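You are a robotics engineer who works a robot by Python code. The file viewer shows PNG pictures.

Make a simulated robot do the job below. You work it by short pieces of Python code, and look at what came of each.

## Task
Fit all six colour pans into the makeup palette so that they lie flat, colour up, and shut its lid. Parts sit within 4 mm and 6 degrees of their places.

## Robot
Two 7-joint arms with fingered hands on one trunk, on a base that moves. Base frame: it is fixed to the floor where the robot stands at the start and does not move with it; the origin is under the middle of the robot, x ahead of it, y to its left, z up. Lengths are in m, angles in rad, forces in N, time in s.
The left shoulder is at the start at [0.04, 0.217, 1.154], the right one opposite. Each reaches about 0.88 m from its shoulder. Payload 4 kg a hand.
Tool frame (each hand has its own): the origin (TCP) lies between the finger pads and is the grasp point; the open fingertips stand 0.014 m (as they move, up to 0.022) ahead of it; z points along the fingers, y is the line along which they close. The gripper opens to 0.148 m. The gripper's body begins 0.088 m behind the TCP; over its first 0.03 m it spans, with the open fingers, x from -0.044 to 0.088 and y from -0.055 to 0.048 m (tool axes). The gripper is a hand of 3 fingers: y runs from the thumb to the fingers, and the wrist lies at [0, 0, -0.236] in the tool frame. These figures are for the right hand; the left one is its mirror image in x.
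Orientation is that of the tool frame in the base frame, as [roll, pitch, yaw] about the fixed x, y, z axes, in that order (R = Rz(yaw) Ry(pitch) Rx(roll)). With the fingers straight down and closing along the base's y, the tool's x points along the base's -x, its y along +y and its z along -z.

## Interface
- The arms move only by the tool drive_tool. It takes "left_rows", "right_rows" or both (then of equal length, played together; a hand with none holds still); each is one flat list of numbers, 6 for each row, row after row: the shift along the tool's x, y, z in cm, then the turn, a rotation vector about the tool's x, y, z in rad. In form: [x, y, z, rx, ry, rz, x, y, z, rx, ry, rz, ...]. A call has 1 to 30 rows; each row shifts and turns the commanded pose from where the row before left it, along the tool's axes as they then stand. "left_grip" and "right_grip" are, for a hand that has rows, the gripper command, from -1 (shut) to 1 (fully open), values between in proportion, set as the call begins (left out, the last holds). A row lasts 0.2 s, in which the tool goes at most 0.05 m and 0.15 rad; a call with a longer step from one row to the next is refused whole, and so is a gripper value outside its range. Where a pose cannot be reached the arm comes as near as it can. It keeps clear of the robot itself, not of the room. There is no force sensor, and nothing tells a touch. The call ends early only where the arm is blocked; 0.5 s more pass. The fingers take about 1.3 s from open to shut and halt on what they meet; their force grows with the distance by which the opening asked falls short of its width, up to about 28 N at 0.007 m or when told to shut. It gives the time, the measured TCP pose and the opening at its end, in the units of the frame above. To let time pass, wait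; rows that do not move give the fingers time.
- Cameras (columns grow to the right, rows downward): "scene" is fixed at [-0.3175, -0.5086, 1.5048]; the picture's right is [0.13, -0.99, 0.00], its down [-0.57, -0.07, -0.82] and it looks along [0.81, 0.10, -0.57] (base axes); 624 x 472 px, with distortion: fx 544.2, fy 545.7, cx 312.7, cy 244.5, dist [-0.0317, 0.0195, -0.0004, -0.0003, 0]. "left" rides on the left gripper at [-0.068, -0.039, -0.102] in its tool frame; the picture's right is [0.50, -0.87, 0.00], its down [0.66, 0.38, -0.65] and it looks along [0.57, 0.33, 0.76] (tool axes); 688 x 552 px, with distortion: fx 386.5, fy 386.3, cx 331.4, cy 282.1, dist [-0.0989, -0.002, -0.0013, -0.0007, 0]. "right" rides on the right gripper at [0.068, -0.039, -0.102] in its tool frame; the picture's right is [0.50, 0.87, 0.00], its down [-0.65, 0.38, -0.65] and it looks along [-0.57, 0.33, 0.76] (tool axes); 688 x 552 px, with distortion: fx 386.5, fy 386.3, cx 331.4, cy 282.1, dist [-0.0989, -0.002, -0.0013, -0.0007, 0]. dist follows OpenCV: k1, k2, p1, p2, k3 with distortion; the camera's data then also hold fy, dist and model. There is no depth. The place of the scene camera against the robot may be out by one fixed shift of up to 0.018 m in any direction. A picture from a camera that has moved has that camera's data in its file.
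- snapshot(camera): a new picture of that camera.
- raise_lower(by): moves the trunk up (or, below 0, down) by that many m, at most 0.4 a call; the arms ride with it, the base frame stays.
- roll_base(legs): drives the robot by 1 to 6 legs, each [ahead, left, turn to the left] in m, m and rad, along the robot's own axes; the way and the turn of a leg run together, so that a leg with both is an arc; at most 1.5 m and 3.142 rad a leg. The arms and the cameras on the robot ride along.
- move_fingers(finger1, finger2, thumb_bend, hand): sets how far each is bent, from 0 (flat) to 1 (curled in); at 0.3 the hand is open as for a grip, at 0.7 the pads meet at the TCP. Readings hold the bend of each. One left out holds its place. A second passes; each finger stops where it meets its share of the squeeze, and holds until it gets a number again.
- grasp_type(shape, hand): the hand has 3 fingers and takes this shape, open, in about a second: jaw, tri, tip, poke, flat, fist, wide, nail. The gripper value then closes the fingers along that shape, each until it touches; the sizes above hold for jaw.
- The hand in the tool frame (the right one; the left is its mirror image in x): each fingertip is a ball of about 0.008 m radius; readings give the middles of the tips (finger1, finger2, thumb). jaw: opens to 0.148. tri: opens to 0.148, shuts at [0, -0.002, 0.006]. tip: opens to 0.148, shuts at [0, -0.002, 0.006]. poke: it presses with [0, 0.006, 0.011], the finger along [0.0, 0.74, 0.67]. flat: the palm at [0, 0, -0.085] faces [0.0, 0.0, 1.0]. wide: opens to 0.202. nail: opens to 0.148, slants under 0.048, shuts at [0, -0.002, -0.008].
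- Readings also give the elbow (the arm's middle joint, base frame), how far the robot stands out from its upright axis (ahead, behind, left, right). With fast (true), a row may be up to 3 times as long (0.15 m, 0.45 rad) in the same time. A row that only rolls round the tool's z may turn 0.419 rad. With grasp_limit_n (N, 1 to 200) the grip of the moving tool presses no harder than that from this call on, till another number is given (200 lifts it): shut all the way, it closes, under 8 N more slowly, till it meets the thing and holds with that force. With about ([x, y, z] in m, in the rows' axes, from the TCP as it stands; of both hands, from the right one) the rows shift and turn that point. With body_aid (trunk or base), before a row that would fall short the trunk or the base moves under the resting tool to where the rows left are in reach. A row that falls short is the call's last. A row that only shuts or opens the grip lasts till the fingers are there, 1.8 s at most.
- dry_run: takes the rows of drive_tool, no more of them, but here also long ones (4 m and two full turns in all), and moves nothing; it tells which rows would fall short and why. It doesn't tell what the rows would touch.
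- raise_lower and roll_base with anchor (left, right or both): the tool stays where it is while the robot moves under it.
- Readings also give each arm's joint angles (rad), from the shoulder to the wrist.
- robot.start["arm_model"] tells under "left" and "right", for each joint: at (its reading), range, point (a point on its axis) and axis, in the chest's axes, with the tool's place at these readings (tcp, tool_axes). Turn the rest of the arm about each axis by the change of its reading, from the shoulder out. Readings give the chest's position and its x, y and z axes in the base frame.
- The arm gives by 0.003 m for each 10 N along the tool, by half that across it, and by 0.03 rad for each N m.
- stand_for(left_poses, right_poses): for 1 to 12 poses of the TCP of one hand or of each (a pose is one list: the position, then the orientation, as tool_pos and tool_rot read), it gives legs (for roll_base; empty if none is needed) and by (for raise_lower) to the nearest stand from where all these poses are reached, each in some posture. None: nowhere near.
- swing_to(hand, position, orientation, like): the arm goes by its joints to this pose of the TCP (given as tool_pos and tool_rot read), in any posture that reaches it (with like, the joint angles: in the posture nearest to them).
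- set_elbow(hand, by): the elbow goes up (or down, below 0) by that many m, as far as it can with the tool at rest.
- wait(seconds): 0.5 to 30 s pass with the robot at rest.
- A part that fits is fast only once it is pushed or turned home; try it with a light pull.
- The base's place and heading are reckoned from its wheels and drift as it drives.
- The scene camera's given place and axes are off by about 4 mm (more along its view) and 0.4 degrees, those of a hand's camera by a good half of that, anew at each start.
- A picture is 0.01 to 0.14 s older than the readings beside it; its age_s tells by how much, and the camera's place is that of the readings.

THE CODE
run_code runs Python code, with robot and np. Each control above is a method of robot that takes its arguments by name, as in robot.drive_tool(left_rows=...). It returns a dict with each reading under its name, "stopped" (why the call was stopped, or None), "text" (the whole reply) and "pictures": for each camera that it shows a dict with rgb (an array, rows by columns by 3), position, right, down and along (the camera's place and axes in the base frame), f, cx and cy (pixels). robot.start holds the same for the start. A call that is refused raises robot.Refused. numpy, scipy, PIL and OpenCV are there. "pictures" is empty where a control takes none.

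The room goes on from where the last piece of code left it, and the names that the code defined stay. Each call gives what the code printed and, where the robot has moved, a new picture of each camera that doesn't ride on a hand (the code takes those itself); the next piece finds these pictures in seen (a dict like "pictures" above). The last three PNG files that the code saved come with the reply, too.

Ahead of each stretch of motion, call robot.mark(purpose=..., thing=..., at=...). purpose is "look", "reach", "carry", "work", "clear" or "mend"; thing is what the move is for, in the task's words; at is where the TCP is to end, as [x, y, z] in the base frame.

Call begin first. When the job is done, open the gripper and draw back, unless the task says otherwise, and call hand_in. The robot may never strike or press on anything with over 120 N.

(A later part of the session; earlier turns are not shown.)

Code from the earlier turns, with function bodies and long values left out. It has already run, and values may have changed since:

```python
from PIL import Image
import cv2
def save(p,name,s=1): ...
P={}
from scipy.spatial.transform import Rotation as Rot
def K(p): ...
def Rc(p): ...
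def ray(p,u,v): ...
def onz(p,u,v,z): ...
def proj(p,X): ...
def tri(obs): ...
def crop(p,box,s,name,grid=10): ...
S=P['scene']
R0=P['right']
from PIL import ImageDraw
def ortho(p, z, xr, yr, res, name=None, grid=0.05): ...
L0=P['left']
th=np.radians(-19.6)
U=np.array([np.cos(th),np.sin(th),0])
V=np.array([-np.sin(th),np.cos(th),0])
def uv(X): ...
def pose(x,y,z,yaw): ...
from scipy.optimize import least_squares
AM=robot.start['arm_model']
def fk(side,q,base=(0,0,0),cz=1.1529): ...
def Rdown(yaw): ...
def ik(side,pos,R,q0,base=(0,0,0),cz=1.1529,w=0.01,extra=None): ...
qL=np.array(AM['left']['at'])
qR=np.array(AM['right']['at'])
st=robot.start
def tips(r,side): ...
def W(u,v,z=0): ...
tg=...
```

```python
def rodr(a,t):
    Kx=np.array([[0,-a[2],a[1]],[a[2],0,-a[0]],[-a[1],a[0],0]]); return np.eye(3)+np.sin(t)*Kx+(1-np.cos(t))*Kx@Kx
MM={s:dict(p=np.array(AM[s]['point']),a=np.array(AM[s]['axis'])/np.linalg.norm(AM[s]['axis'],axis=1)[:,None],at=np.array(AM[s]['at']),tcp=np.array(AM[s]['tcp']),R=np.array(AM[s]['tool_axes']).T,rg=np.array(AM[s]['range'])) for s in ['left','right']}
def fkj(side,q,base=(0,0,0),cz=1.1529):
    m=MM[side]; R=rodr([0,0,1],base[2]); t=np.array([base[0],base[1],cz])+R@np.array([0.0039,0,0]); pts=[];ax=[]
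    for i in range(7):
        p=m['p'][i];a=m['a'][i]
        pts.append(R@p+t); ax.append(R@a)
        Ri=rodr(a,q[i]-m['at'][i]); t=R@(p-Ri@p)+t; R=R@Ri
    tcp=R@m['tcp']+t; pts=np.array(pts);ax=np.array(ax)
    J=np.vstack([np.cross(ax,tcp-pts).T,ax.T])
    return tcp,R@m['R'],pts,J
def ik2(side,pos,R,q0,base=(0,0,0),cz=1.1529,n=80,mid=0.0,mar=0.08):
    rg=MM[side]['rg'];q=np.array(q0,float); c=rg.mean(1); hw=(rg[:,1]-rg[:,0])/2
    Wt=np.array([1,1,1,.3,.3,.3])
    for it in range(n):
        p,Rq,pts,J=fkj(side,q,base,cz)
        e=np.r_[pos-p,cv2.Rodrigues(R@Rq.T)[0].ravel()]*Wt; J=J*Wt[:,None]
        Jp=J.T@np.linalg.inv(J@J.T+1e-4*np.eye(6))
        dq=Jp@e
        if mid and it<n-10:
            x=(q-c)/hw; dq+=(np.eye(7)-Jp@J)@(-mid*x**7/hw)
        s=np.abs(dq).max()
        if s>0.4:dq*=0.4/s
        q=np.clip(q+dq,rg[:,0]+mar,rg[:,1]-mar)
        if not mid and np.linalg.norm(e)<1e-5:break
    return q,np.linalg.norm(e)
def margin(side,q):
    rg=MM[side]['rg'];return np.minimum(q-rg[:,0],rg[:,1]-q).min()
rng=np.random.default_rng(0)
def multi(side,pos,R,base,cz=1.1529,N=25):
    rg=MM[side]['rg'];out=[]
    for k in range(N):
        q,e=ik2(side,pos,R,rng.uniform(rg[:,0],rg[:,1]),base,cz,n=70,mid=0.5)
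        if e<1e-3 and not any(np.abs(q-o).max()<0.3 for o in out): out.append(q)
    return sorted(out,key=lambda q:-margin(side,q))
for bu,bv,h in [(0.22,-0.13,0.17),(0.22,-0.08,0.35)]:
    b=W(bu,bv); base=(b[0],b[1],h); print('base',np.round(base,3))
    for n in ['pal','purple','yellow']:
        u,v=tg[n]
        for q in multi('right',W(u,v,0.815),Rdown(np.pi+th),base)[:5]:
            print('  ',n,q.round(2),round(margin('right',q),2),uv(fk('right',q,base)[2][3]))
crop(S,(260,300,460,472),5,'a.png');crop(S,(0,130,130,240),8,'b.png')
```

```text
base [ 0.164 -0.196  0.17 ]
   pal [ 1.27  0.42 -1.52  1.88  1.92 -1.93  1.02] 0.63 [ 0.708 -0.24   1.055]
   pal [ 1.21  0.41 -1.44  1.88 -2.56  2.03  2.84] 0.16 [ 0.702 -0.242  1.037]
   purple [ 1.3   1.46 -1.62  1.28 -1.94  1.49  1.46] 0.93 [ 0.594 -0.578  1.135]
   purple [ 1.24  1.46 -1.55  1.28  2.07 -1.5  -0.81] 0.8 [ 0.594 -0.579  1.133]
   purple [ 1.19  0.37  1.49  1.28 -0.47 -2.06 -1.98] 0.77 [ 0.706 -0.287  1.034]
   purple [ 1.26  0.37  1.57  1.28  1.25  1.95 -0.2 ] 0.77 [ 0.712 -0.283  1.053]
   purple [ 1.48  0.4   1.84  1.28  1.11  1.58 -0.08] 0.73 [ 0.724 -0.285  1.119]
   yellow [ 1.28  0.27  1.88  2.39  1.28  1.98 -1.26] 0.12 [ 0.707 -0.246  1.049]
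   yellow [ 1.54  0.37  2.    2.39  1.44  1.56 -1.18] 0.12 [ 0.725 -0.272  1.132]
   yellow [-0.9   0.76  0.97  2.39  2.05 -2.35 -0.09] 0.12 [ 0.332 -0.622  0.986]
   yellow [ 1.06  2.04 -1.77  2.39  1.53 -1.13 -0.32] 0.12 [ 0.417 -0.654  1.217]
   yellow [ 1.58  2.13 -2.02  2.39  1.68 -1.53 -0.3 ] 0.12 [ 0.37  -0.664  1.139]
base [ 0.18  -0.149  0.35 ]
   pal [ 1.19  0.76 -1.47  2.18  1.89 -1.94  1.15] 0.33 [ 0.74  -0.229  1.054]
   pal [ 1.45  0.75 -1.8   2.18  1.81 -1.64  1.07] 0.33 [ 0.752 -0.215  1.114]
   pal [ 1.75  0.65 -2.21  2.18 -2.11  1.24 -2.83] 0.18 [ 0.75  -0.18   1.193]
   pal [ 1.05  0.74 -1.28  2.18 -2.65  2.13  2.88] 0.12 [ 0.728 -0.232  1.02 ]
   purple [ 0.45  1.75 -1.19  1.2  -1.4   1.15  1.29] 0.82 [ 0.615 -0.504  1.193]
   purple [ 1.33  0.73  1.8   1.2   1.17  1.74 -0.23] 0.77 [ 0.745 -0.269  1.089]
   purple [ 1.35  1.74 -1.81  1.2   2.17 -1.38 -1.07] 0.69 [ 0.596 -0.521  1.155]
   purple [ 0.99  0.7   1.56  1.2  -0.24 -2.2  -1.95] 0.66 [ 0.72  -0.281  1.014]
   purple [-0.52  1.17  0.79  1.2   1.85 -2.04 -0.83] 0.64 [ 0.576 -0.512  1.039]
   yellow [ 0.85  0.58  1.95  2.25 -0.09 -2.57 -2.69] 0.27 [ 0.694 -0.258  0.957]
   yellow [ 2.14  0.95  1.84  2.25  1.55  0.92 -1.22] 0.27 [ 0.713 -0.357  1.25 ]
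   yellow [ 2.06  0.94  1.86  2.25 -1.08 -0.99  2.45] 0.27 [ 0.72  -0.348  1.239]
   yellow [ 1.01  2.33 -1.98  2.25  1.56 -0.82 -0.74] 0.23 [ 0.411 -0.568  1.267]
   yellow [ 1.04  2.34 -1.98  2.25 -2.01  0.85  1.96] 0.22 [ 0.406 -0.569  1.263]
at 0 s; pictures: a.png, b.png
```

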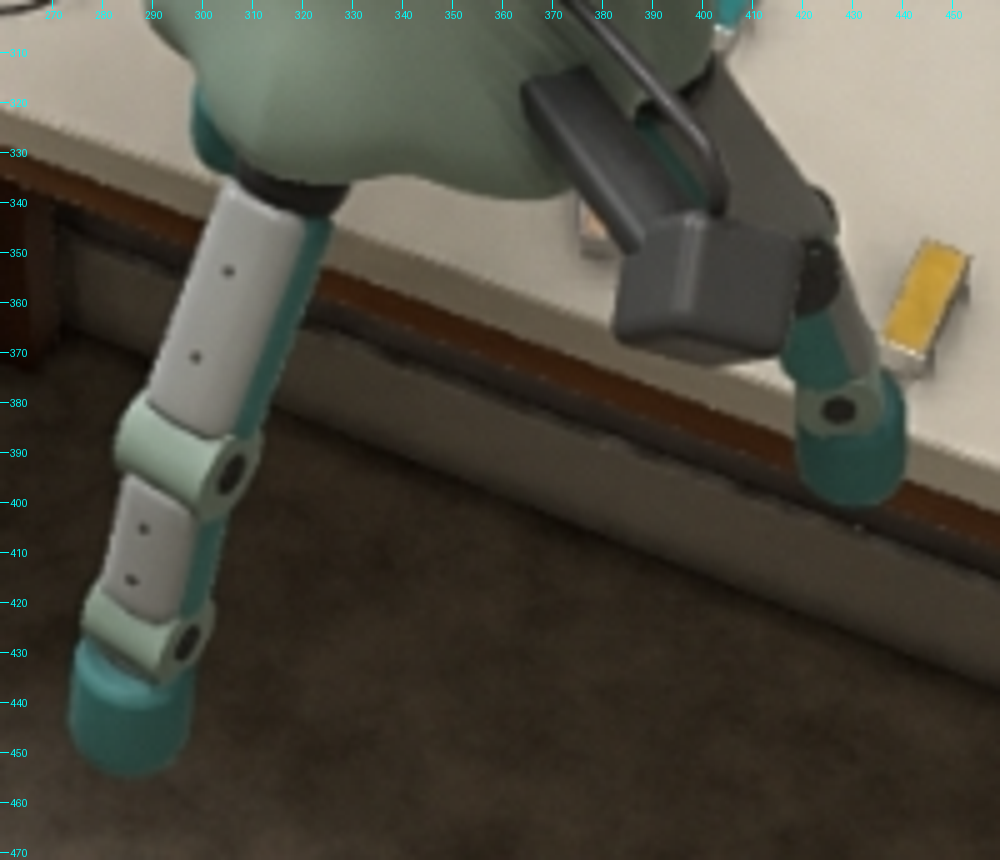

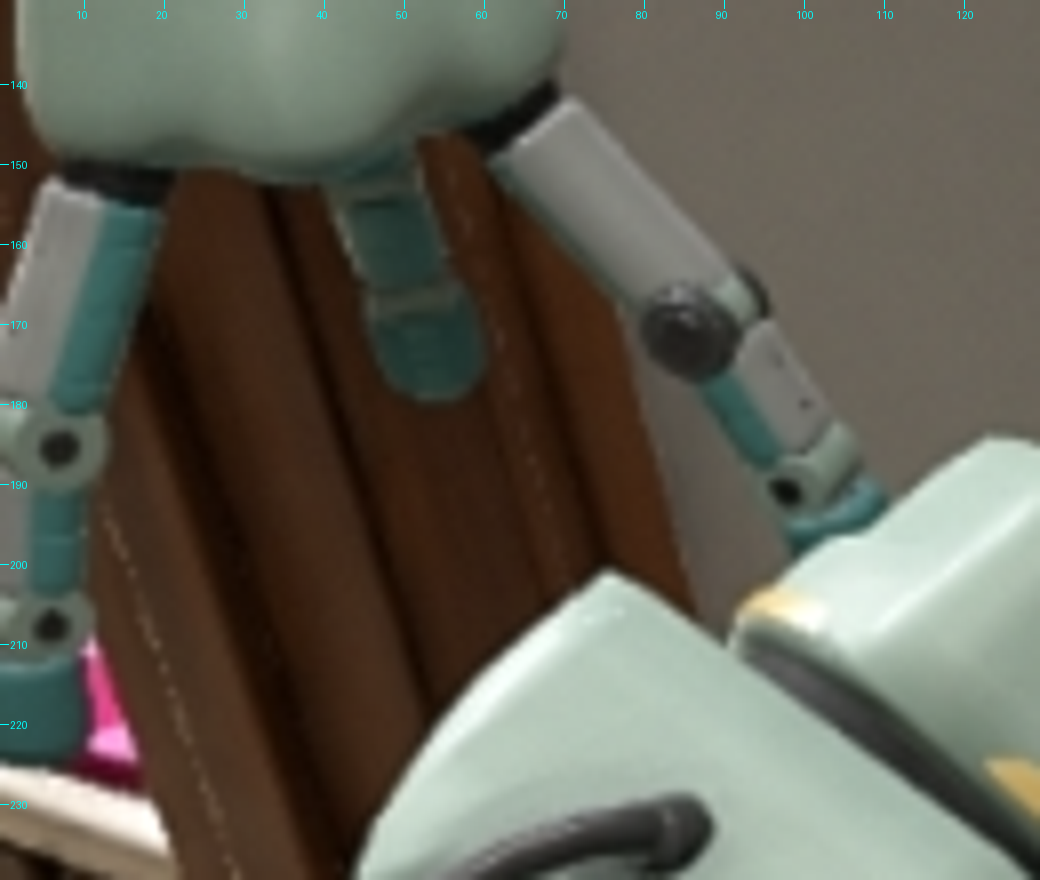

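```python
def curpose(r,side):
    return np.array(r[side+'_tool_pos']),Rot.from_euler('xyz',r[side+'_tool_rot']).as_matrix()
def rows_from(p,R,poses):
    rows=[]
    for p1,R1 in poses:
        rows+=list(R.T@(np.array(p1)-p)*100)+list(Rot.from_matrix(R.T@R1).as_rotvec())
        p,R=np.array(p1),R1
    return [float(x) for x in rows]
def rel(base,X,yaw,dz=0):
    B=rodr([0,0,1],base[2]); return B.T@(X-np.array([base[0],base[1],dz])),Rdown(yaw-base[2])
p0,Rr0=curpose(st,'right')
for (bu,bv,h,dz) in [(0.2,-0.12,0.17,0.0),(0.2,-0.12,0.17,0.17),(0.19,-0.14,0.35,0.17)]:
    b=W(bu,bv); base=(b[0],b[1],h)
    seq=[('peach',0.92),('peach',0.815),('peach',0.92),('pal',0.92),('pal',0.815),('pal',0.92),('purple',0.9),('purple',0.815),('purple',0.9),('pal',0.92),('brown',0.9),('brown',0.815)]
    poses=[rel(base,W(*tg[n],z),np.pi+th,dz) for n,z in seq]
    r=robot.dry_run(right_rows=rows_from(p0,Rr0,poses))
    print(bu,bv,h,dz,r['text']); print(r.keys())
```

```text
0.2 -0.12 0.17 0.0 right hand would fall short: row 1, 4, 5, 6, 7, 10, 11 (row 1: joint 4 at its end (1 is at the shoulder); short by 0.052 m and 0.105 rad; another posture of the arm reaches the last pose; with body_aid the robot looks for a place from which the rows are in reach)
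right fingertips at the last pose, as now bent (base frame): [[0.062, -0.566, 0.81], [0.186, -0.636, 0.811], [0.064, -0.708, 0.811]]
dict_keys(['stopped', 'text', 'right hand would fall short', 'right fingertips at the last pose, as now bent (base frame)', 'pictures'])
0.2 -0.12 0.17 0.17 right hand would fall short: row 1, 4, 5, 6, 7, 10, 11 (row 1: joint 4 at its end (1 is at the shoulder); short by 0.208 m and 0.279 rad; another posture of the arm reaches the last pose; with body_aid the robot looks for a place from which the rows are in reach)
right fingertips at the last pose, as now bent (base frame): [[0.063, -0.566, 0.64], [0.187, -0.636, 0.641], [0.064, -0.708, 0.641]]
dict_keys(['stopped', 'text', 'right hand would fall short', 'right fingertips at the last pose, as now bent (base frame)', 'pictures'])
0.19 -0.14 0.35 0.17 right hand would fall short: row 1, 4, 5, 6, 7, 10, 11 (row 1: joint 4 at its end (1 is at the shoulder); short by 0.186 m and 0.349 rad; another posture of the arm reaches the last pose; with body_aid the robot looks for a place from which the rows are in reach)
right fingertips at the last pose, as now bent (base frame): [[-0.019, -0.559, 0.64], [0.09, -0.65, 0.64], [-0.043, -0.699, 0.64]]
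dict_keys(['stopped', 'text', 'right hand would fall short', 'right fingertips at the last pose, as now bent (base frame)', 'pictures'])
at 0 s; pictures: scene
```

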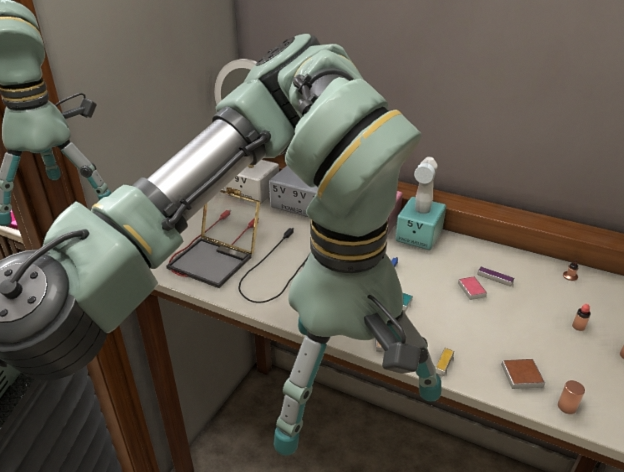

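```python
np.set_printoptions(suppress=True,linewidth=160)
def follow(side,q,p0,p1,yaw0,yaw1,base,cz,n=10):
    worst=9;emax=0
    for s in np.linspace(0,1,n):
        q,e=ik2(side,p0+(p1-p0)*s,Rdown(yaw0+(yaw1-yaw0)*s),q,base,cz,n=22,mid=0.3,mar=0.02)
        worst=min(worst,margin(side,q));emax=max(emax,e)
    return q,worst,emax
qp=np.array([1.27,0.42,-1.52,1.88,1.92,-1.93,1.02])
for (bu,bv,h,dz) in [(0.2,-0.08,0.17,0.0),(0.2,-0.08,0.17,0.1),(0.22,-0.08,0.0,0.1),(0.17,-0.1,0.35,0.1),(0.22,-0.05,0.17,0.1)]:
    b=W(bu,bv); base=(b[0],b[1],h); cz=1.153+dz
    print('stand',bu,bv,h,dz,np.round(base,3))
    q0,e=ik2('right',W(*tg['pal'],0.82),Rdown(np.pi+th),qp,base,cz,mid=0.3); print('  pal',q0.round(2),round(e,3),uv(fkj('right',q0,base,cz)[2][3]))
    for n in ['purple','brown','yellow','peach']:
        q,w,e=follow('right',q0,W(*tg['pal'],0.9),W(*tg[n],0.9),np.pi+th,np.pi+th,base,cz)
        q,w2,e2=follow('right',q,W(*tg[n],0.9),W(*tg[n],0.815),np.pi+th,np.pi+th,base,cz,3)
        print('  ',n,q.round(2),round(min(w,w2),2),round(max(e,e2),3),uv(fkj('right',q,base,cz)[2][3]))
```

```text
stand 0.2 -0.08 0.17 0.0 [ 0.162 -0.142  0.17 ]
  pal [ 1.33  0.57 -1.59  1.98  1.91 -1.83  0.94] 0.0 [ 0.698 -0.242  1.078]
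   purple [ 1.14  1.41 -1.43  1.01  2.12 -1.55 -1.02] 0.38 0.0 [ 0.585 -0.518  1.122]
   brown [ 1.54  2.15 -1.91  1.72  1.94 -1.43 -1.08] 0.03 0.0 [ 0.343 -0.614  1.15 ]
   yellow [ 1.42  2.13 -1.91  2.22  1.73 -1.36 -0.56] 0.02 0.027 [ 0.35  -0.614  1.17 ]
   peach [ 1.31  1.9  -1.83  2.37  1.64 -1.37 -0.15] 0.02 0.019 [ 0.435 -0.601  1.171]
stand 0.2 -0.08 0.17 0.1 [ 0.162 -0.142  0.17 ]
  pal [ 1.05  0.53 -1.52  1.83  1.65 -1.79  0.81] 0.0 [ 0.669 -0.246  1.094]
   purple [ 0.79  1.24 -1.19  0.78  2.06 -1.36 -1.21] 0.45 0.0 [ 0.601 -0.487  1.161]
   brown [ 0.88  1.84 -2.    1.56  2.09 -0.58 -1.45] 0.12 0.0 [ 0.462 -0.591  1.289]
   yellow [ 0.69  1.82 -1.81  2.05  1.24 -0.62 -0.41] 0.05 0.0 [ 0.478 -0.584  1.297]
   peach [ 0.71  1.67 -1.67  2.19  1.2  -0.92 -0.04] 0.06 0.0 [ 0.513 -0.571  1.259]
stand 0.22 -0.08 0.0 0.1 [ 0.18  -0.149  0.   ]
  pal [ 1.08  0.33 -1.56  1.75  1.66 -1.82  0.77] 0.0 [ 0.655 -0.249  1.088]
   purple [ 0.92  1.05 -1.16  0.78  1.9  -1.48 -1.12] 0.52 0.0 [ 0.592 -0.498  1.142]
   brown [ 0.8   1.72 -1.73  1.61  1.89 -0.75 -1.22] 0.15 0.0 [ 0.431 -0.621  1.27 ]
   yellow [ 0.75  1.69 -1.67  2.08  1.34 -0.87 -0.41] 0.07 0.0 [ 0.441 -0.618  1.263]
   peach [ 0.77  1.51 -1.57  2.2   1.31 -1.15 -0.05] 0.09 0.0 [ 0.485 -0.599  1.218]
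stand 0.17 -0.1 0.35 0.1 [ 0.127 -0.151  0.35 ]
  pal [ 1.02  0.71 -1.46  1.85  1.64 -1.74  0.8 ] 0.0 [ 0.672 -0.244  1.104]
   purple [ 0.65  1.38 -1.32  0.72  2.33 -1.22 -1.34] 0.45 0.0 [ 0.614 -0.469  1.181]
   brown [ 1.14  1.98 -2.29  1.53  2.15 -0.58 -1.51] 0.13 0.0 [ 0.463 -0.583  1.288]
   yellow [ 0.65  1.89 -1.95  2.03  1.09 -0.4  -0.29] 0.06 0.0 [ 0.516 -0.553  1.317]
   peach [ 0.68  1.78 -1.79  2.18  1.08 -0.72  0.04] 0.07 0.0 [ 0.543 -0.542  1.287]
stand 0.22 -0.05 0.17 0.1 [ 0.19  -0.121  0.17 ]
  pal [ 1.03  0.6  -1.54  1.97  1.62 -1.8   0.88] 0.0 [ 0.688 -0.243  1.093]
   purple [ 0.75  1.31 -1.25  0.8   2.13 -1.29 -1.29] 0.34 0.0 [ 0.608 -0.474  1.172]
   brown [ 1.02  1.88 -2.15  1.5   2.19 -0.6  -1.61] 0.06 0.0 [ 0.463 -0.568  1.285]
   yellow [ 0.65  1.86 -1.86  2.02  1.22 -0.49 -0.5 ] 0.02 0.013 [ 0.489 -0.556  1.31 ]
   peach [ 0.69  1.74 -1.74  2.19  1.12 -0.8  -0.09] 0.02 0.005 [ 0.517 -0.548  1.277]
at 0 s; pictures: none, as the robot has not moved
```

```python
def adj(p,x):
    q=dict(p); R=Rot.from_rotvec(x[3:6]).as_matrix()@Rc(p)
    q['position']=np.array(p['position'])+x[:3]; q['right'],q['down'],q['along']=R.T; return q
tr=tips(st,'right');tl=tips(st,'left')
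obs=[(tr[0],(285.5,443)),(tr[2],(429.5,389)),(tl[0],(53,172.5)),(tl[1],(3.5,217)),(tl[2],(104.5,197))]
cor=[((251,255),(288,417)),((166,266),(375,422)),((259,201),(267,476)),((288.5,233),(240,426.5)),((225.5,215),(298,456)),((251,223.5),(272,443)),((502.5,360),(25,218)),((511.5,383),(20,182))]
def f(x):
    s=adj(S,x); e=[(proj(s,X)[0]-o)/1.5 for X,o in obs]
    for a,b in cor:
        X,r=tri([(s,*a),(R0,*b)]); 
        d1=ray(s,*a);d2=ray(R0,*b);n=np.cross(d1,d2);n/=np.linalg.norm(n)
        e.append([n@(s['position']-R0['position'])/0.004])
    return np.concatenate(e+[x[:3]/0.012,x[3:]/0.006])
r=least_squares(f,np.zeros(6)); print(r.x,r.fun.round(1)); xS=r.x; S2=adj(S,xS)
for a,b in cor: 
    X,e=tri([(S2,*a),(R0,*b)]); print(X.round(3),uv(X),e)
```

```text
[ 0.02081728 -0.01035623 -0.00763494 -0.00315727  0.00616236 -0.00242588] [-0.2 -1.2  0.4  0.5  0.2 -0.3 -0.1  0.3 -0.2  0.7 -0.3  0.6  0.5  0.3  0.2 -1.3 -0.3 -0.6  1.7 -0.9 -0.6 -0.5  1.  -0.4]
[ 0.611 -0.276  0.815] [ 0.668 -0.056  0.815] [array([ 0.2, -0.2]), array([ 0.2, -0.2])]
[ 0.568 -0.101  0.799] [0.569 0.095 0.799] [array([-0.2,  0.5]), array([-0.3,  0.5])]
[ 0.663 -0.287  0.916] [ 0.721 -0.048  0.916] [array([-0.4,  0.3]), array([-0.5,  0.3])]
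[ 0.716 -0.339  0.805] [ 0.788 -0.079  0.805] [array([-0.2,  0.2]), array([-0.3,  0.2])]
[ 0.758 -0.182  0.814] [0.775 0.083 0.814] [array([-0.1,  0.1]), array([-0.2,  0.1])]
[ 0.764 -0.243  0.794] [0.802 0.028 0.794] [array([ 0.8, -0.7]), array([ 1. , -0.6])]
[ 0.365 -0.758  0.82 ] [ 0.598 -0.591  0.82 ] [array([0. , 0.4]), array([-0.2,  0.5])]
[ 0.304 -0.759  0.833] [ 0.541 -0.613  0.833] [array([-0.1,  0.8]), array([-0.6,  1. ])]
at 0 s; pictures: none, as the robot has not moved
```

```python
for n,a in dict(brown=(522,371),yellow=(444.5,358),pink=(472,285),purple=(496,274),pal=(209,260)).items():
    X=onz(S2,*a,0.813);print(n,X.round(3),uv(X))
for n,a in dict(peach=(161,296),teal=(132,334)).items():
    X=onz(R0,*a,0.813);print(n,X.round(3),uv(X))
for a in [(160,286),(260,322),(450,390),(560,430)]:
    X=onz(S2,*a,0.803);print('edge',X.round(3),uv(X))
ortho(S2,0.812,(0.48,0.72),(-0.34,-0.05),0.0003,'a.png',0.02)
ortho(S2,0.814,(0.28,0.68),(-0.9,-0.55),0.0004,'b.png',0.02)
ortho(R0,0.814,(0.33,0.58),(-0.7,-0.45),0.0003,'c.png',0.02)
```

```text
brown [ 0.352 -0.788  0.813] [ 0.596 -0.625  0.813]
yellow [ 0.365 -0.663  0.813] [ 0.567 -0.502  0.813]
pink [ 0.569 -0.731  0.813] [ 0.781 -0.498  0.813]
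purple [ 0.611 -0.784  0.813] [ 0.839 -0.534  0.813]
pal [ 0.584 -0.192  0.813] [0.614 0.015 0.813]
peach [ 0.413 -0.571  0.813] [ 0.581 -0.399  0.813]
teal [ 0.52  -0.592  0.813] [ 0.688 -0.384  0.813]
edge [ 0.5   -0.114  0.803] [0.509 0.06  0.803]
edge [ 0.423 -0.333  0.803] [ 0.511 -0.172  0.803]
edge [ 0.306 -0.669  0.803] [ 0.513 -0.528  0.803]
edge [ 0.249 -0.828  0.803] [ 0.512 -0.697  0.803]
at 0 s; pictures: a.png, b.png, c.png
```

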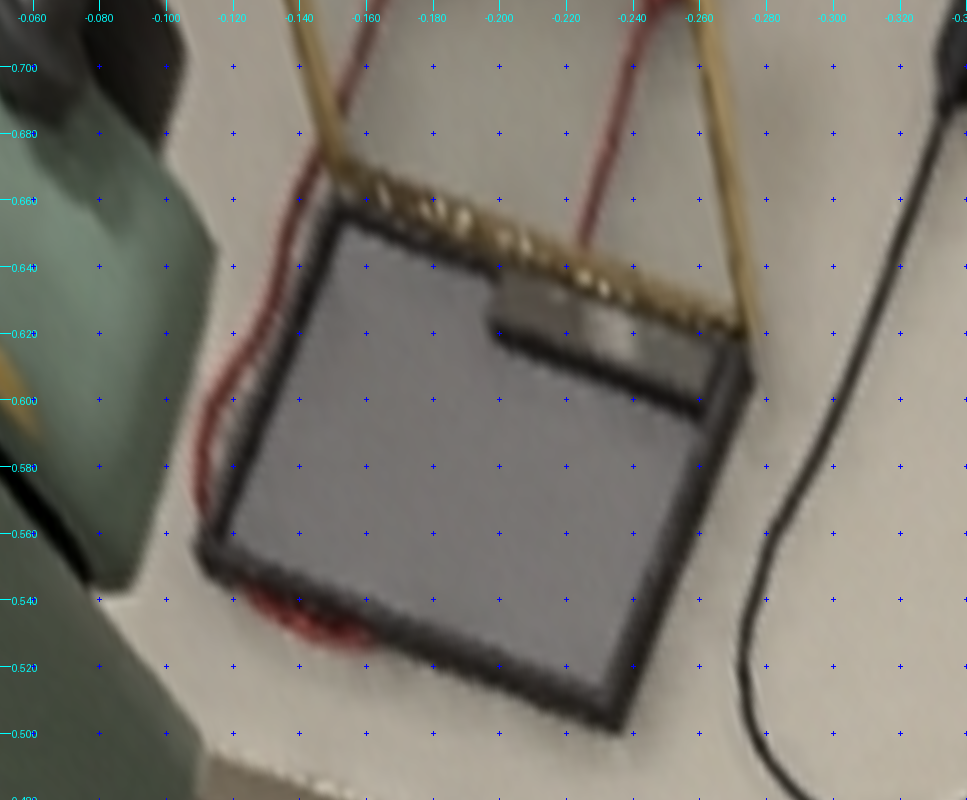

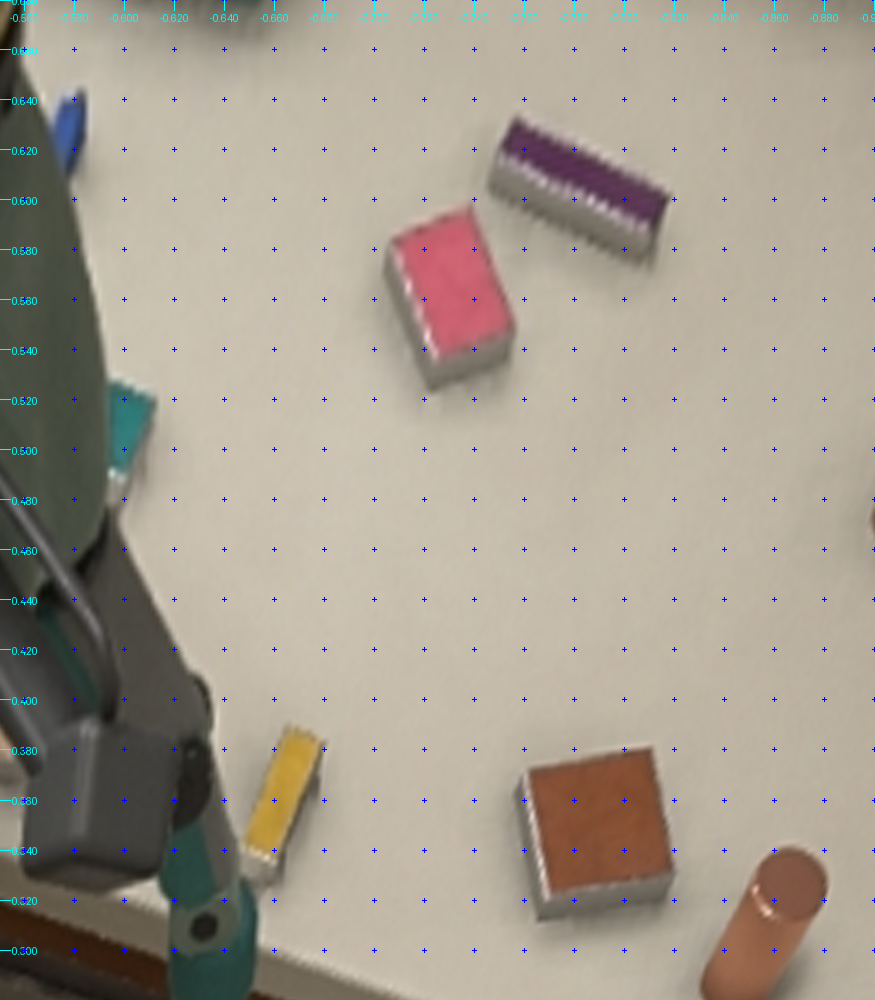

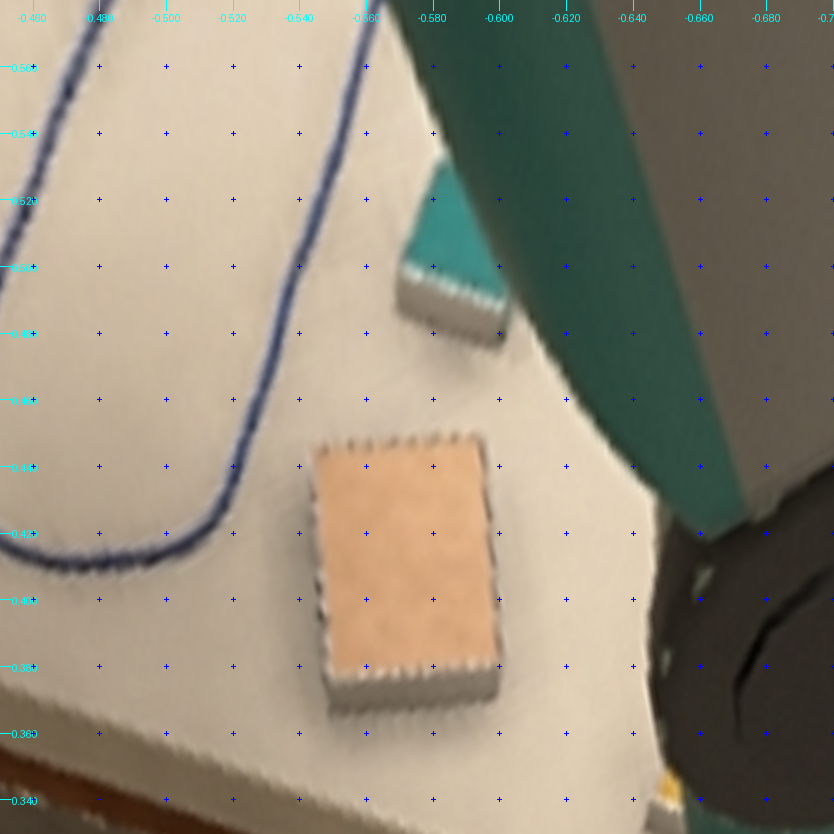

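```python
pcs=dict(P=(3,4),B=(3,3),K=(2,3),T=(2,2),U=(1,4),Y=(1,3))
G=np.full((6,7),'.');G[5,3:]='#'
sols=[]
def solve(G,left):
    if not left: sols.append(G.copy());return
    r,c=np.argwhere(G=='.')[0]
    for k in left:
        for h,w in {pcs[k],pcs[k][::-1]}:
            if r+h<=6 and c+w<=7 and (G[r:r+h,c:c+w]=='.').all():
                G[r:r+h,c:c+w]=k; solve(G,[x for x in left if x!=k]); G[r:r+h,c:c+w]='.'
solve(G,list(pcs)); print(len(sols))
for i in range(0,len(sols),10):
    print('   '.join('%-7d'%j for j in range(i,min(i+10,len(sols)))))
    for r in range(5,-1,-1): print('   '.join(''.join(s[r]) for s in sols[i:i+10]))
    print()
```

```text
1
0      
BBB####
BBBKKKU
BBBKKKU
PPPPTTU
PPPPTTU
PPPPYYY
at 0 s; pictures: none, as the robot has not moved
```

```python
from scipy.interpolate import CubicSpline
from scipy.spatial.transform import Slerp
def path(p0,R0_,way,R1,step=0.035,astep=0.12,ease=True,rspan=(0,1),nmin=2):
    """smooth poses from (p0,R0_) through way points (last is the goal) ending in R1"""
    pts=np.array([p0]+[np.array(w,float) for w in way]); 
    # rounded polyline by repeated corner cutting
    Q=pts.copy()
    for _ in range(4):
        if len(Q)<3:break
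        N=[Q[0]]
        for i in range(len(Q)-1):
            if i>0:N.append(.75*Q[i]+.25*Q[i+1])
            if i<len(Q)-2:N.append(.25*Q[i]+.75*Q[i+1])
        N.append(Q[-1]);Q=np.array(N)
    s=np.r_[0,np.cumsum(np.linalg.norm(np.diff(Q,axis=0),axis=1))];Ltot=s[-1]
    rv=Rot.from_matrix(R1@R0_.T).as_rotvec() if not isinstance(R1,tuple) else R1[0]
    ang=np.linalg.norm(rv)/(rspan[1]-rspan[0])
    n=max(nmin,int(np.ceil(max(Ltot/step,ang/astep))))
    w=np.ones(n)
    if ease and n>=3:
        w=np.r_[0.5,np.ones(n-1),0.55,0.25]
    t=np.cumsum(w)/w.sum()
    out=[]
    for a in t:
        p=np.array([np.interp(a*Ltot,s,Q[:,k]) for k in range(3)]) if Ltot>0 else pts[-1]
        b=np.clip((a-rspan[0])/(rspan[1]-rspan[0]),0,1)
        out.append((p,Rot.from_rotvec(rv*b).as_matrix()@R0_))
    return out
b=W(0.168,-0.073); BASE=(b[0],b[1],0.17); print(BASE)
pL,RL=curpose(st,'left')
posesL=path(pL,RL,[(0.29,0.06,0.86),(0.27,0.33,0.72)],Rdown(np.pi+0.7),step=0.04)
q=qL.copy()
for p,R in posesL:
    q,e=ik2('left',p,R,q,mar=0.0); t,Rq,pts,J=fkj('left',q); t2,Rq2,pts2,J=fkj('left',q,BASE)
    print(p.round(2),q.round(2),round(e,3),'now',uv(t),uv(t+Rq@[-.085,-.05,-.1]),uv(pts[3]),'later',uv(t2),uv(pts2[3]))
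print(robot.dry_run(left_rows=rows_from(pL,RL,posesL))['text'])
pr,Rr=rel(BASE,np.array([0.352,-0.775,0.96]),np.pi+np.radians(9)); print(pr)
for qq in multi('right',pr,Rr,(0,0,0),N=60):
    dev=0;zmin=9
    for s in np.linspace(0,1,21):
        t,Rq,pts,J=fkj('right',qR+(qq-qR)*s); dev=max(dev,np.linalg.norm(t-(p0+(pr-p0)*s)))
    print(qq.round(2),round(margin('right',qq),2),fkj('right',qq)[2][3].round(2),round(dev,2))
```

```text
(np.float64(0.13377768747649724), np.float64(-0.1251260577715155), 0.17)
[ 0.37 -0.02  1.06] [ 1.84  0.17 -1.4   1.86 -1.97  2.09 -0.53] 0.0 now [0.361 0.104 1.063] [0.458 0.088 1.163] [0.283 0.368 1.255] later [0.506 0.09  1.063] [0.385 0.338 1.255]
[ 0.36 -0.01  1.03] [ 1.76  0.21 -1.41  1.98 -2.01  2.06 -0.39] 0.0 now [0.343 0.112 1.03 ] [0.441 0.1   1.13 ] [0.284 0.382 1.229] later [0.488 0.095 1.03 ] [0.383 0.352 1.229]
[0.35 0.   1.  ] [ 1.69  0.24 -1.43  2.09 -2.07  2.04 -0.27] 0.0 now [0.326 0.12  0.997] [0.424 0.114 1.097] [0.282 0.395 1.202] later [0.469 0.101 0.997] [0.379 0.364 1.202]
[0.33 0.02 0.96] [ 1.62  0.28 -1.46  2.18 -2.13  2.02 -0.16] 0.0 now [0.308 0.13  0.965] [0.407 0.128 1.065] [0.278 0.406 1.176] later [0.45  0.107 0.965] [0.374 0.375 1.176]
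[0.32 0.04 0.93] [ 1.55  0.32 -1.5   2.27 -2.2   2.   -0.06] 0.0 now [0.291 0.141 0.933] [0.389 0.144 1.033] [0.271 0.419 1.15 ] later [0.431 0.115 0.933] [0.365 0.386 1.15 ]
[0.31 0.05 0.9 ] [ 1.49  0.37 -1.55  2.34 -2.28  1.98  0.02] 0.0 now [0.273 0.156 0.902] [0.372 0.164 1.002] [0.259 0.434 1.125] later [0.411 0.127 0.902] [0.35  0.399 1.125]
[0.3  0.08 0.87] [ 1.43  0.44 -1.6   2.4  -2.36  1.96  0.07] 0.0 now [0.256 0.175 0.874] [0.354 0.187 0.974] [0.241 0.454 1.104] later [0.391 0.143 0.874] [0.329 0.415 1.104]
[0.29 0.11 0.85] [ 1.37  0.53 -1.65  2.45 -2.44  1.94  0.1 ] 0.0 now [0.24  0.198 0.849] [0.337 0.216 0.949] [0.216 0.477 1.087] later [0.371 0.163 0.849] [0.3   0.433 1.087]
[0.29 0.14 0.83] [ 1.32  0.63 -1.7   2.49 -2.52  1.9   0.1 ] 0.0 now [0.225 0.225 0.826] [0.321 0.247 0.926] [0.184 0.501 1.074] later [0.352 0.187 0.826] [0.265 0.452 1.074]
[0.28 0.17 0.81] [ 1.28  0.75 -1.74  2.5  -2.58  1.85  0.09] 0.0 now [0.21  0.254 0.806] [0.305 0.281 0.906] [0.147 0.525 1.066] later [0.332 0.213 0.806] [0.224 0.469 1.066]
[0.28 0.2  0.79] [ 1.23  0.87 -1.78  2.5  -2.62  1.78  0.06] 0.0 now [0.196 0.284 0.787] [0.289 0.315 0.887] [0.105 0.545 1.063] later [0.313 0.24  0.787] [0.179 0.482 1.063]
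[0.28 0.24 0.77] [ 1.19  0.99 -1.79  2.47 -2.65  1.7   0.03] 0.0 now [0.182 0.315 0.769] [0.274 0.351 0.869] [0.063 0.56  1.063] later [0.294 0.268 0.769] [0.135 0.49  1.063]
[0.27 0.27 0.75] [ 1.14  1.1  -1.8   2.43 -2.65  1.6  -0.01] 0.0 now [0.168 0.346 0.752] [0.258 0.386 0.852] [0.023 0.57  1.067] later [0.275 0.296 0.752] [0.094 0.493 1.067]
[0.27 0.3  0.73] [ 1.09  1.19 -1.81  2.37 -2.64  1.49 -0.03] 0.0 now [0.155 0.377 0.734] [0.242 0.421 0.834] [-0.012  0.576  1.072] later [0.257 0.324 0.734] [0.058 0.492 1.072]
[0.27 0.32 0.72] [ 1.07  1.23 -1.81  2.33 -2.62  1.43 -0.05] 0.0 now [0.147 0.394 0.724] [0.234 0.441 0.824] [-0.029  0.577  1.076] later [0.246 0.34  0.724] [0.042 0.491 1.076]
[0.27 0.33 0.72] [ 1.06  1.25 -1.81  2.31 -2.62  1.4  -0.05] 0.0 now [0.144 0.401 0.72 ] [0.23 0.45 0.82] [-0.036  0.578  1.077] later [0.242 0.347 0.72 ] [0.035 0.49  1.077]
every row is in reach
left fingertips at the last pose, as now bent (base frame): [[0.296, 0.408, 0.715], [0.187, 0.316, 0.715], [0.321, 0.268, 0.715]]
[ 0.10512939 -0.67742522  0.96      ]
[ 1.9   0.69  1.52  1.72  0.84  1.65 -1.31] 0.79 [ 0.29 -0.47  1.24] 0.03
[ 1.53  2.15 -1.43  1.72  2.31 -2.06 -1.28] 0.42 [-0.13 -0.54  1.17] 0.68
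[ 1.36  2.16 -1.4   1.72 -2.06  1.89  0.55] 0.4 [-0.13 -0.53  1.2 ] 0.45
[ 1.    2.21 -1.34  1.72 -1.72  1.54  0.65] 0.36 [-0.12 -0.53  1.26] 0.47
[ 0.7   2.25 -1.32  1.72 -1.43  1.25  0.65] 0.31 [-0.09 -0.52  1.32] 0.49
[ 0.24  2.33 -1.33  1.72 -0.85  0.89  0.43] 0.24 [-0.01 -0.5   1.38] 0.5
[ 2.02  0.69  1.54  1.72 -1.45 -1.51  2.8 ] 0.2 [ 0.28 -0.47  1.27] 0.35
[-0.15  2.39 -1.38  1.72 -0.17  0.76 -0.07] 0.18 [ 0.08 -0.49  1.4 ] 0.51
[ 1.25  0.75  1.38  1.72 -0.27 -2.67 -2.85] 0.15 [ 0.28 -0.49  1.08] 0.4
[-0.75  2.45 -1.5   1.72 -1.92 -1.1   2.85] 0.12 [ 0.22 -0.47  1.35] 0.56
[-0.22  2.4  -1.39  1.72 -2.78 -0.77 -2.92] 0.08 [ 0.1  -0.48  1.4 ] 0.57
at 0 s; pictures: scene
```

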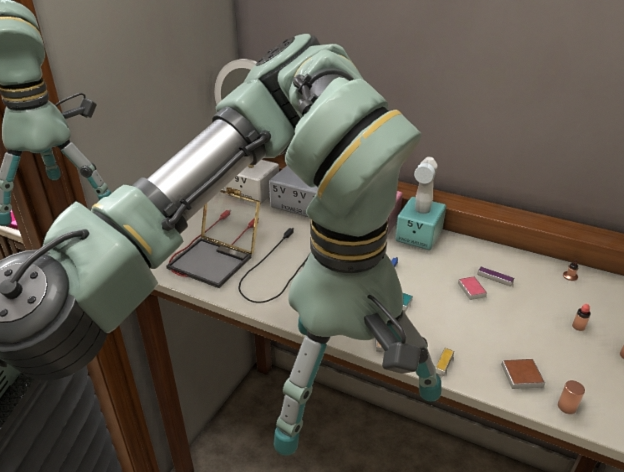

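```python
posesL=path(pL,RL,[(0.30,0.02,0.80),(0.27,0.33,0.69)],Rdown(np.pi+0.7),step=0.045)
q=qL.copy();mx=0
for p,R in posesL:
    q,e=ik2('left',p,R,q,mar=0.0); mx=max(mx,q[3])
print(mx,q.round(2))
rows=rows_from(pL,RL,posesL)
d=robot.dry_run(left_rows=rows); print(d['text'])
if 'every row' in d['text']:
    robot.mark(purpose='clear',thing='left hand, out of the way of the makeup palette',at=[0.27,0.33,0.69])
    r=robot.drive_tool(left_rows=rows); print(r['text'])
    last=r
    save(robot.snapshot(camera='left')['pictures']['left'],'left.png')
```

```text
2.39088898003486 [ 1.02  1.21 -1.86  2.24 -2.65  1.32 -0.01]
every row is in reach
left fingertips at the last pose, as now bent (base frame): [[0.296, 0.408, 0.685], [0.187, 0.316, 0.685], [0.321, 0.268, 0.685]]
clock: 4.8
left_tool_pos: [0.2679, 0.3317, 0.6907]
left_tool_rot: [3.139, -0.003, -2.439]
left_finger_gap: 0.1479
left_shape: jaw
left_bend: [0.3, 0.3, 0.3]
left_fingertips: [[-0.0717, 0.041, 0.0062], [0.0713, 0.0413, 0.0061], [-0.0001, -0.0819, 0.0059]]
left_joint angles: [0.991, 1.23, -1.822, 2.253, -2.653, 1.325, -0.021]
left_elbow: [0.1604, 0.5511, 1.0637]
right_tool_pos: [0.047, -0.5022, 1.1035]
right_tool_rot: [-3.141, -0.004, -3.141]
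right_finger_gap: 0.1479
right_shape: jaw
right_bend: [0.3, 0.3, 0.3]
right_fingertips: [[0.0713, 0.0411, 0.0051], [-0.07, 0.042, 0.0059], [0.0003, -0.0831, 0.0054]]
right_joint angles: [1.99, 0.536, 0.883, 2.248, 0.305, 2.068, -2.068]
right_elbow: [0.3071, -0.4217, 1.2939]
left joints allow a turn about the tool's z of: [3.316, -3.491]
trunk travel left (down, up): [-0.325, 0.181]
robot x, y, heading: [0.0, -0.0019, -0.003]
stands out: [0.376, 0.276, 0.621, 0.594]
chest position: [0.0032, 0.0003, 1.1517]
chest axes: [[1.0, 0.0, -0.0026], [0.0, 1.0, 0.0], [0.0026, 0.0, 1.0]]
at 5 s; pictures: scene, left.png
```

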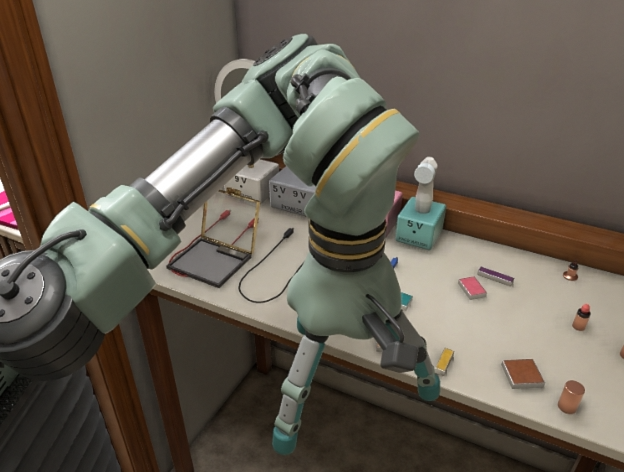

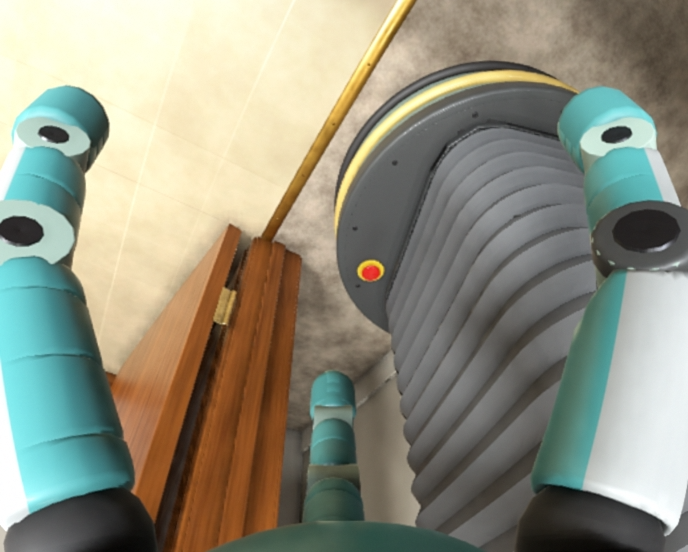

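```python
eul=Rot.from_matrix(Rr).as_euler('xyz')
robot.mark(purpose='reach',thing='brown colour pan',at=[float(x) for x in pr])
try:
    r=robot.swing_to(hand='right',position=[float(x) for x in pr],orientation=[float(x) for x in eul],like=[1.3,2.15,-1.6,1.72,2.1,-1.6,-1.3]); print(r['text']); last=r
except robot.Refused as e: print('refused',e)
```

```text
refused it found no way there; nothing moved
at 5 s; pictures: scene
```

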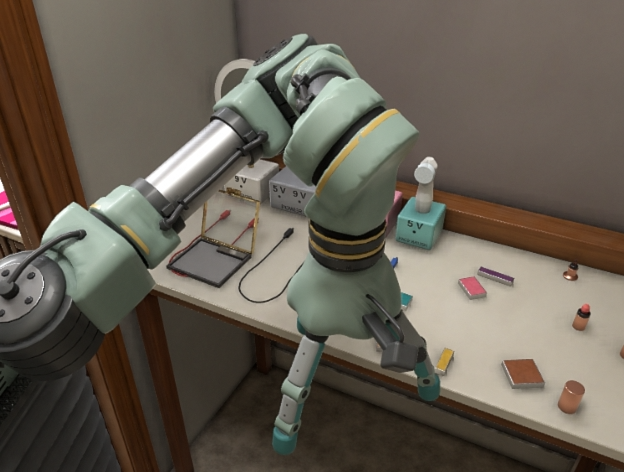

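```python
import time
from scipy.optimize import minimize
def fkb(side,Q,cz=1.152):
    m=MM[side];N=len(Q);R=np.tile(np.eye(3),(N,1,1));t=np.tile([0.0039,0,cz],(N,1));pts=[]
    for i in range(7):
        p=m['p'][i];a=m['a'][i];pts.append(R@p+t)
        Kx=np.array([[0,-a[2],a[1]],[a[2],0,-a[0]],[-a[1],a[0],0]]);d=Q[:,i]-m['at'][i]
        Ri=np.eye(3)+np.sin(d)[:,None,None]*Kx+(1-np.cos(d))[:,None,None]*(Kx@Kx)
        t=np.einsum('nij,nj->ni',R,p-Ri@p)+t;R=R@Ri
    return R@m['tcp']+t,R@m['R'],np.stack(pts,1)
def seg(qa,qb,n=15):
    Q=qa+(qb-qa)*np.linspace(0,1,n)[:,None];T,Rq,pts=fkb('right',Q)
    a,b=T[0],T[-1];s=np.linspace(0,1,n)[:,None]
    s2=np.clip((T-a)@(b-a)/((b-a)@(b-a)+1e-9),0,1)[:,None]
    dev=np.linalg.norm(T-(a+(b-a)*s2),axis=1).max(); dev1=np.linalg.norm(T-(a+(b-a)*s),axis=1).max()
    sink=min(a[2],b[2])-T[:,2].min()
    X=np.concatenate([T,pts[:,3],pts[:,5],(pts[:,3]+pts[:,5])/2,(T+pts[:,5])/2])
    u=X@U;v=X@V
    pen=np.maximum(0,np.minimum(u-0.36,1.0-X[:,2])).max()+np.maximum(0,-0.74-v).max()+np.maximum(0,-0.25-u).max()
    pen+=np.maximum(0,np.minimum(X[:,1]+0.33,0.33-np.abs(X[:,0]))).max()
    ln=np.linalg.norm(np.diff(T,axis=0),axis=1).sum()
    return dev,dev1,sink,pen,ln
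qR=np.array(last['right_joint angles'])
ends=[]
for k in range(40):
    q,e=ik2('right',pr,Rr,np.array([1.3,2.15,-1.6,1.72,2.1,-1.6,-1.3])+rng.normal(0,.5,7))
    if e<1e-3 and q[5]<0 and q[2]<0 and q[0]>0.5 and margin('right',q)>0.25 and not any(np.abs(q-o).max()<.15 for o in ends): ends.append(q)
for q in ends:print(q.round(2),fkj('right',q)[2][3].round(2))
rg=MM['right']['rg']
t0=time.time();res=[]
for qe in ends[:5]:
  for k in range(3):
    def c(qm):
        a=seg(qR,qm);b=seg(qm,qe)
        return sum(20*max(0,x[1]-0.16)+20*max(0,x[2]-0.02)+20*x[3]+x[4] for x in (a,b))+0.1*(np.abs(qm-qR).max()+np.abs(qm-qe).max())
    r=minimize(c,np.array([0.2,0.9,0,2.0,1.2,0,-1.6])+rng.normal(0,.3,7),method='L-BFGS-B',bounds=list(zip(rg[:,0]+.15,rg[:,1]-.15)),options=dict(maxiter=60))
    res.append((r.fun,r.x,qe))
res.sort(key=lambda x:x[0])
for f_,qm,qe in res[:6]:
    print(round(f_,2),qm.round(2),qe.round(2),np.round(seg(qR,qm),2),np.round(seg(qm,qe),2),fkj('right',qm)[0].round(2),fkj('right',qm)[2][3].round(2))
print(time.time()-t0)
```

```text
[ 1.53  2.15 -1.43  1.72  2.31 -2.06 -1.28] [-0.13 -0.54  1.17]
[ 1.67  2.14 -1.46  1.72  2.33 -2.21 -1.19] [-0.13 -0.54  1.14]
[ 1.93  2.13 -1.52  1.72  2.45 -2.54 -0.98] [-0.12 -0.54  1.1 ]
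[ 1.35  2.16 -1.4   1.72  2.29 -1.88 -1.39] [-0.13 -0.53  1.2 ]
[ 1.11  2.19 -1.36  1.72  2.3  -1.64 -1.53] [-0.13 -0.53  1.24]
[ 0.83  2.23 -1.33  1.72  2.36 -1.38 -1.7 ] [-0.1  -0.52  1.29]
[ 1.81  2.13 -1.49  1.72  2.38 -2.39 -1.08] [-0.12 -0.54  1.12]
3.3 [-0.2   2.02 -0.28  0.79  2.16  1.31 -1.35] [ 1.67  2.14 -1.46  1.72  2.33 -2.21 -1.19] [0.21 0.22 0.   0.   0.81] [0.14 0.16 0.   0.   0.73] [ 0.3  -0.88  1.51] [ 0.1  -0.55  1.3 ]
3.44 [-0.02  2.01 -0.01  0.67  1.91  0.9  -1.2 ] [ 1.67  2.14 -1.46  1.72  2.33 -2.21 -1.19] [0.22 0.22 0.   0.   0.85] [0.14 0.16 0.   0.   0.79] [ 0.26 -0.87  1.61] [ 0.07 -0.54  1.31]
3.57 [ 0.26  2.15 -0.18  0.79  2.21  0.71 -1.74] [ 1.53  2.15 -1.43  1.72  2.31 -2.06 -1.28] [0.22 0.23 0.   0.   0.88] [0.16 0.16 0.   0.   0.84] [ 0.19 -0.85  1.68] [ 0.02 -0.52  1.35]
3.58 [-0.32  2.11 -0.52  0.93  2.39  1.54 -1.24] [ 1.35  2.16 -1.4   1.72  2.29 -1.88 -1.39] [0.22 0.23 0.   0.   0.83] [0.14 0.16 0.   0.01 0.69] [ 0.32 -0.88  1.46] [ 0.12 -0.53  1.31]
3.62 [ 0.22  2.31 -0.82  1.44  1.69  2.71 -1.98] [ 1.93  2.13 -1.52  1.72  2.45 -2.54 -0.98] [0.15 0.17 0.   0.   0.66] [0.21 0.21 0.   0.01 0.82] [ 0.12 -0.73  1.54] [ 0.01 -0.5   1.38]
3.62 [ 0.61  2.15  0.18  0.79  1.96  0.21 -1.96] [ 1.93  2.13 -1.52  1.72  2.45 -2.54 -0.98] [0.22 0.23 0.   0.   0.89] [0.16 0.16 0.   0.   0.9 ] [ 0.03 -0.79  1.76] [-0.05 -0.52  1.34]
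22.005109786987305
at 5 s; pictures: none, as the robot has not moved
```

```python
tg=dict(pal=(0.614,0.015),palB=(0.641,0.075),palY=(0.57,-0.02),purple=(0.839,-0.534),pink=(0.781,-0.498),brown=(0.596,-0.625),yellow=(0.567,-0.502),peach=(0.581,-0.399),teal=(0.688,-0.384))
for n in ['palB','palY']:
  for dy in [0,60,90]:
    out=[]
    for k in range(30):
        q,e=ik2('right',W(*tg[n],0.825),Rdown(np.pi+th+np.radians(dy)),np.array([1.4,0.5,-1.6,1.9,-2.3,1.7,2.6-np.radians(dy)])+rng.normal(0,.4,7),BASE,mar=0.02)
        if e<1e-3 and q[5]>0 and not any(np.abs(q-o).max()<.2 for o in out): out.append(q)
    for q in sorted(out,key=lambda q:q[0]):print(n,dy,q.round(2),uv(fkj('right',q,BASE)[2][3]))
ends=[]
for k in range(40):
    q,e=ik2('right',pr,Rr,np.array([1.3,2.15,-1.4,1.72,-2.0,1.8,0.55])+rng.normal(0,.5,7))
    if e<1e-3 and q[5]>0 and q[2]<0 and margin('right',q)>0.2 and not any(np.abs(q-o).max()<.2 for o in ends): ends.append(q)
for q in ends:print(q.round(2),fkj('right',q)[2][3].round(2),np.round(seg(qR,q),2))
```

```text
palB 0 [ 1.12  0.44 -1.21  1.73 -2.74  2.22  2.47] [ 0.644 -0.201  1.015]
palB 0 [ 1.25  0.47 -1.41  1.73 -2.5   1.99  2.65] [ 0.658 -0.204  1.054]
palB 0 [ 1.39  0.48 -1.61  1.73 -2.3   1.78  2.79] [ 0.667 -0.201  1.093]
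palB 0 [ 1.59  0.45 -1.91  1.73 -2.03  1.48  2.94] [ 0.67  -0.188  1.151]
palB 60 [ 1.22  0.47 -1.37  1.73 -2.55  2.04  1.57] [ 0.656 -0.204  1.045]
palB 60 [ 1.35  0.48 -1.56  1.73 -2.35  1.83  1.71] [ 0.665 -0.203  1.083]
palB 60 [ 1.49  0.47 -1.76  1.73 -2.16  1.63  1.83] [ 0.67  -0.196  1.122]
palB 90 [ 1.15  0.45 -1.26  1.73 -2.67  2.16  0.95] [ 0.649 -0.202  1.025]
palB 90 [ 1.29  0.48 -1.46  1.73 -2.44  1.93  1.12] [ 0.661 -0.204  1.064]
palB 90 [ 1.5   0.47 -1.77  1.73 -2.15  1.61  1.31] [ 0.67  -0.196  1.125]
palB 90 [ 1.7   0.4  -2.08  1.73 -1.88  1.3   1.43] [ 0.667 -0.174  1.185]
palY 0 [ 1.1   0.68 -1.31  2.2  -2.65  2.16  2.78] [ 0.647 -0.286  1.024]
palY 0 [ 1.29  0.7  -1.57  2.2  -2.44  1.88  2.98] [ 0.663 -0.283  1.074]
palY 60 [ 1.1   0.68 -1.32  2.2  -2.64  2.15  1.74] [ 0.648 -0.286  1.026]
palY 60 [ 1.31  0.7  -1.58  2.2  -2.43  1.87  1.95] [ 0.663 -0.283  1.077]
palY 60 [ 1.52  0.67 -1.86  2.2  -2.27  1.6   2.12] [ 0.672 -0.27   1.131]
palY 60 [ 1.71  0.6  -2.11  2.2  -2.13  1.33  2.26] [ 0.673 -0.249  1.184]
palY 60 [ 1.84  0.52 -2.29  2.2  -2.03  1.13  2.36] [ 0.667 -0.225  1.224]
palY 90 [ 1.04  0.66 -1.23  2.2  -2.73  2.26  1.12] [ 0.641 -0.285  1.008]
palY 90 [ 1.29  0.7  -1.56  2.2  -2.45  1.89  1.41] [ 0.662 -0.284  1.072]
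palY 90 [ 1.52  0.67 -1.86  2.2  -2.26  1.59  1.6 ] [ 0.672 -0.27   1.133]
palY 90 [ 1.76  0.57 -2.19  2.2  -2.09  1.25  1.78] [ 0.671 -0.24   1.2  ]
[ 1.5   2.15 -1.43  1.72 -2.2   2.04  0.48] [-0.13 -0.54  1.17] [0.34 0.44 0.   0.06 1.19]
[ 1.69  2.14 -1.47  1.72 -2.41  2.24  0.36] [-0.13 -0.54  1.14] [0.33 0.43 0.   0.06 1.15]
[ 0.46  2.29 -1.32  1.72 -1.16  1.05  0.58] [-0.05 -0.51  1.35] [0.39 0.49 0.   0.12 1.42]
[ 0.9   2.22 -1.33  1.72 -1.63  1.44  0.66] [-0.11 -0.52  1.28] [0.37 0.47 0.   0.09 1.32]
[ 1.23  2.18 -1.37  1.72 -1.94  1.76  0.6 ] [-0.13 -0.53  1.22] [0.35 0.46 0.   0.07 1.25]
[ 0.23  2.33 -1.33  1.72 -0.84  0.89  0.42] [-0.01 -0.5   1.38] [0.4  0.5  0.01 0.12 1.47]
at 5 s; pictures: none, as the robot has not moved
```

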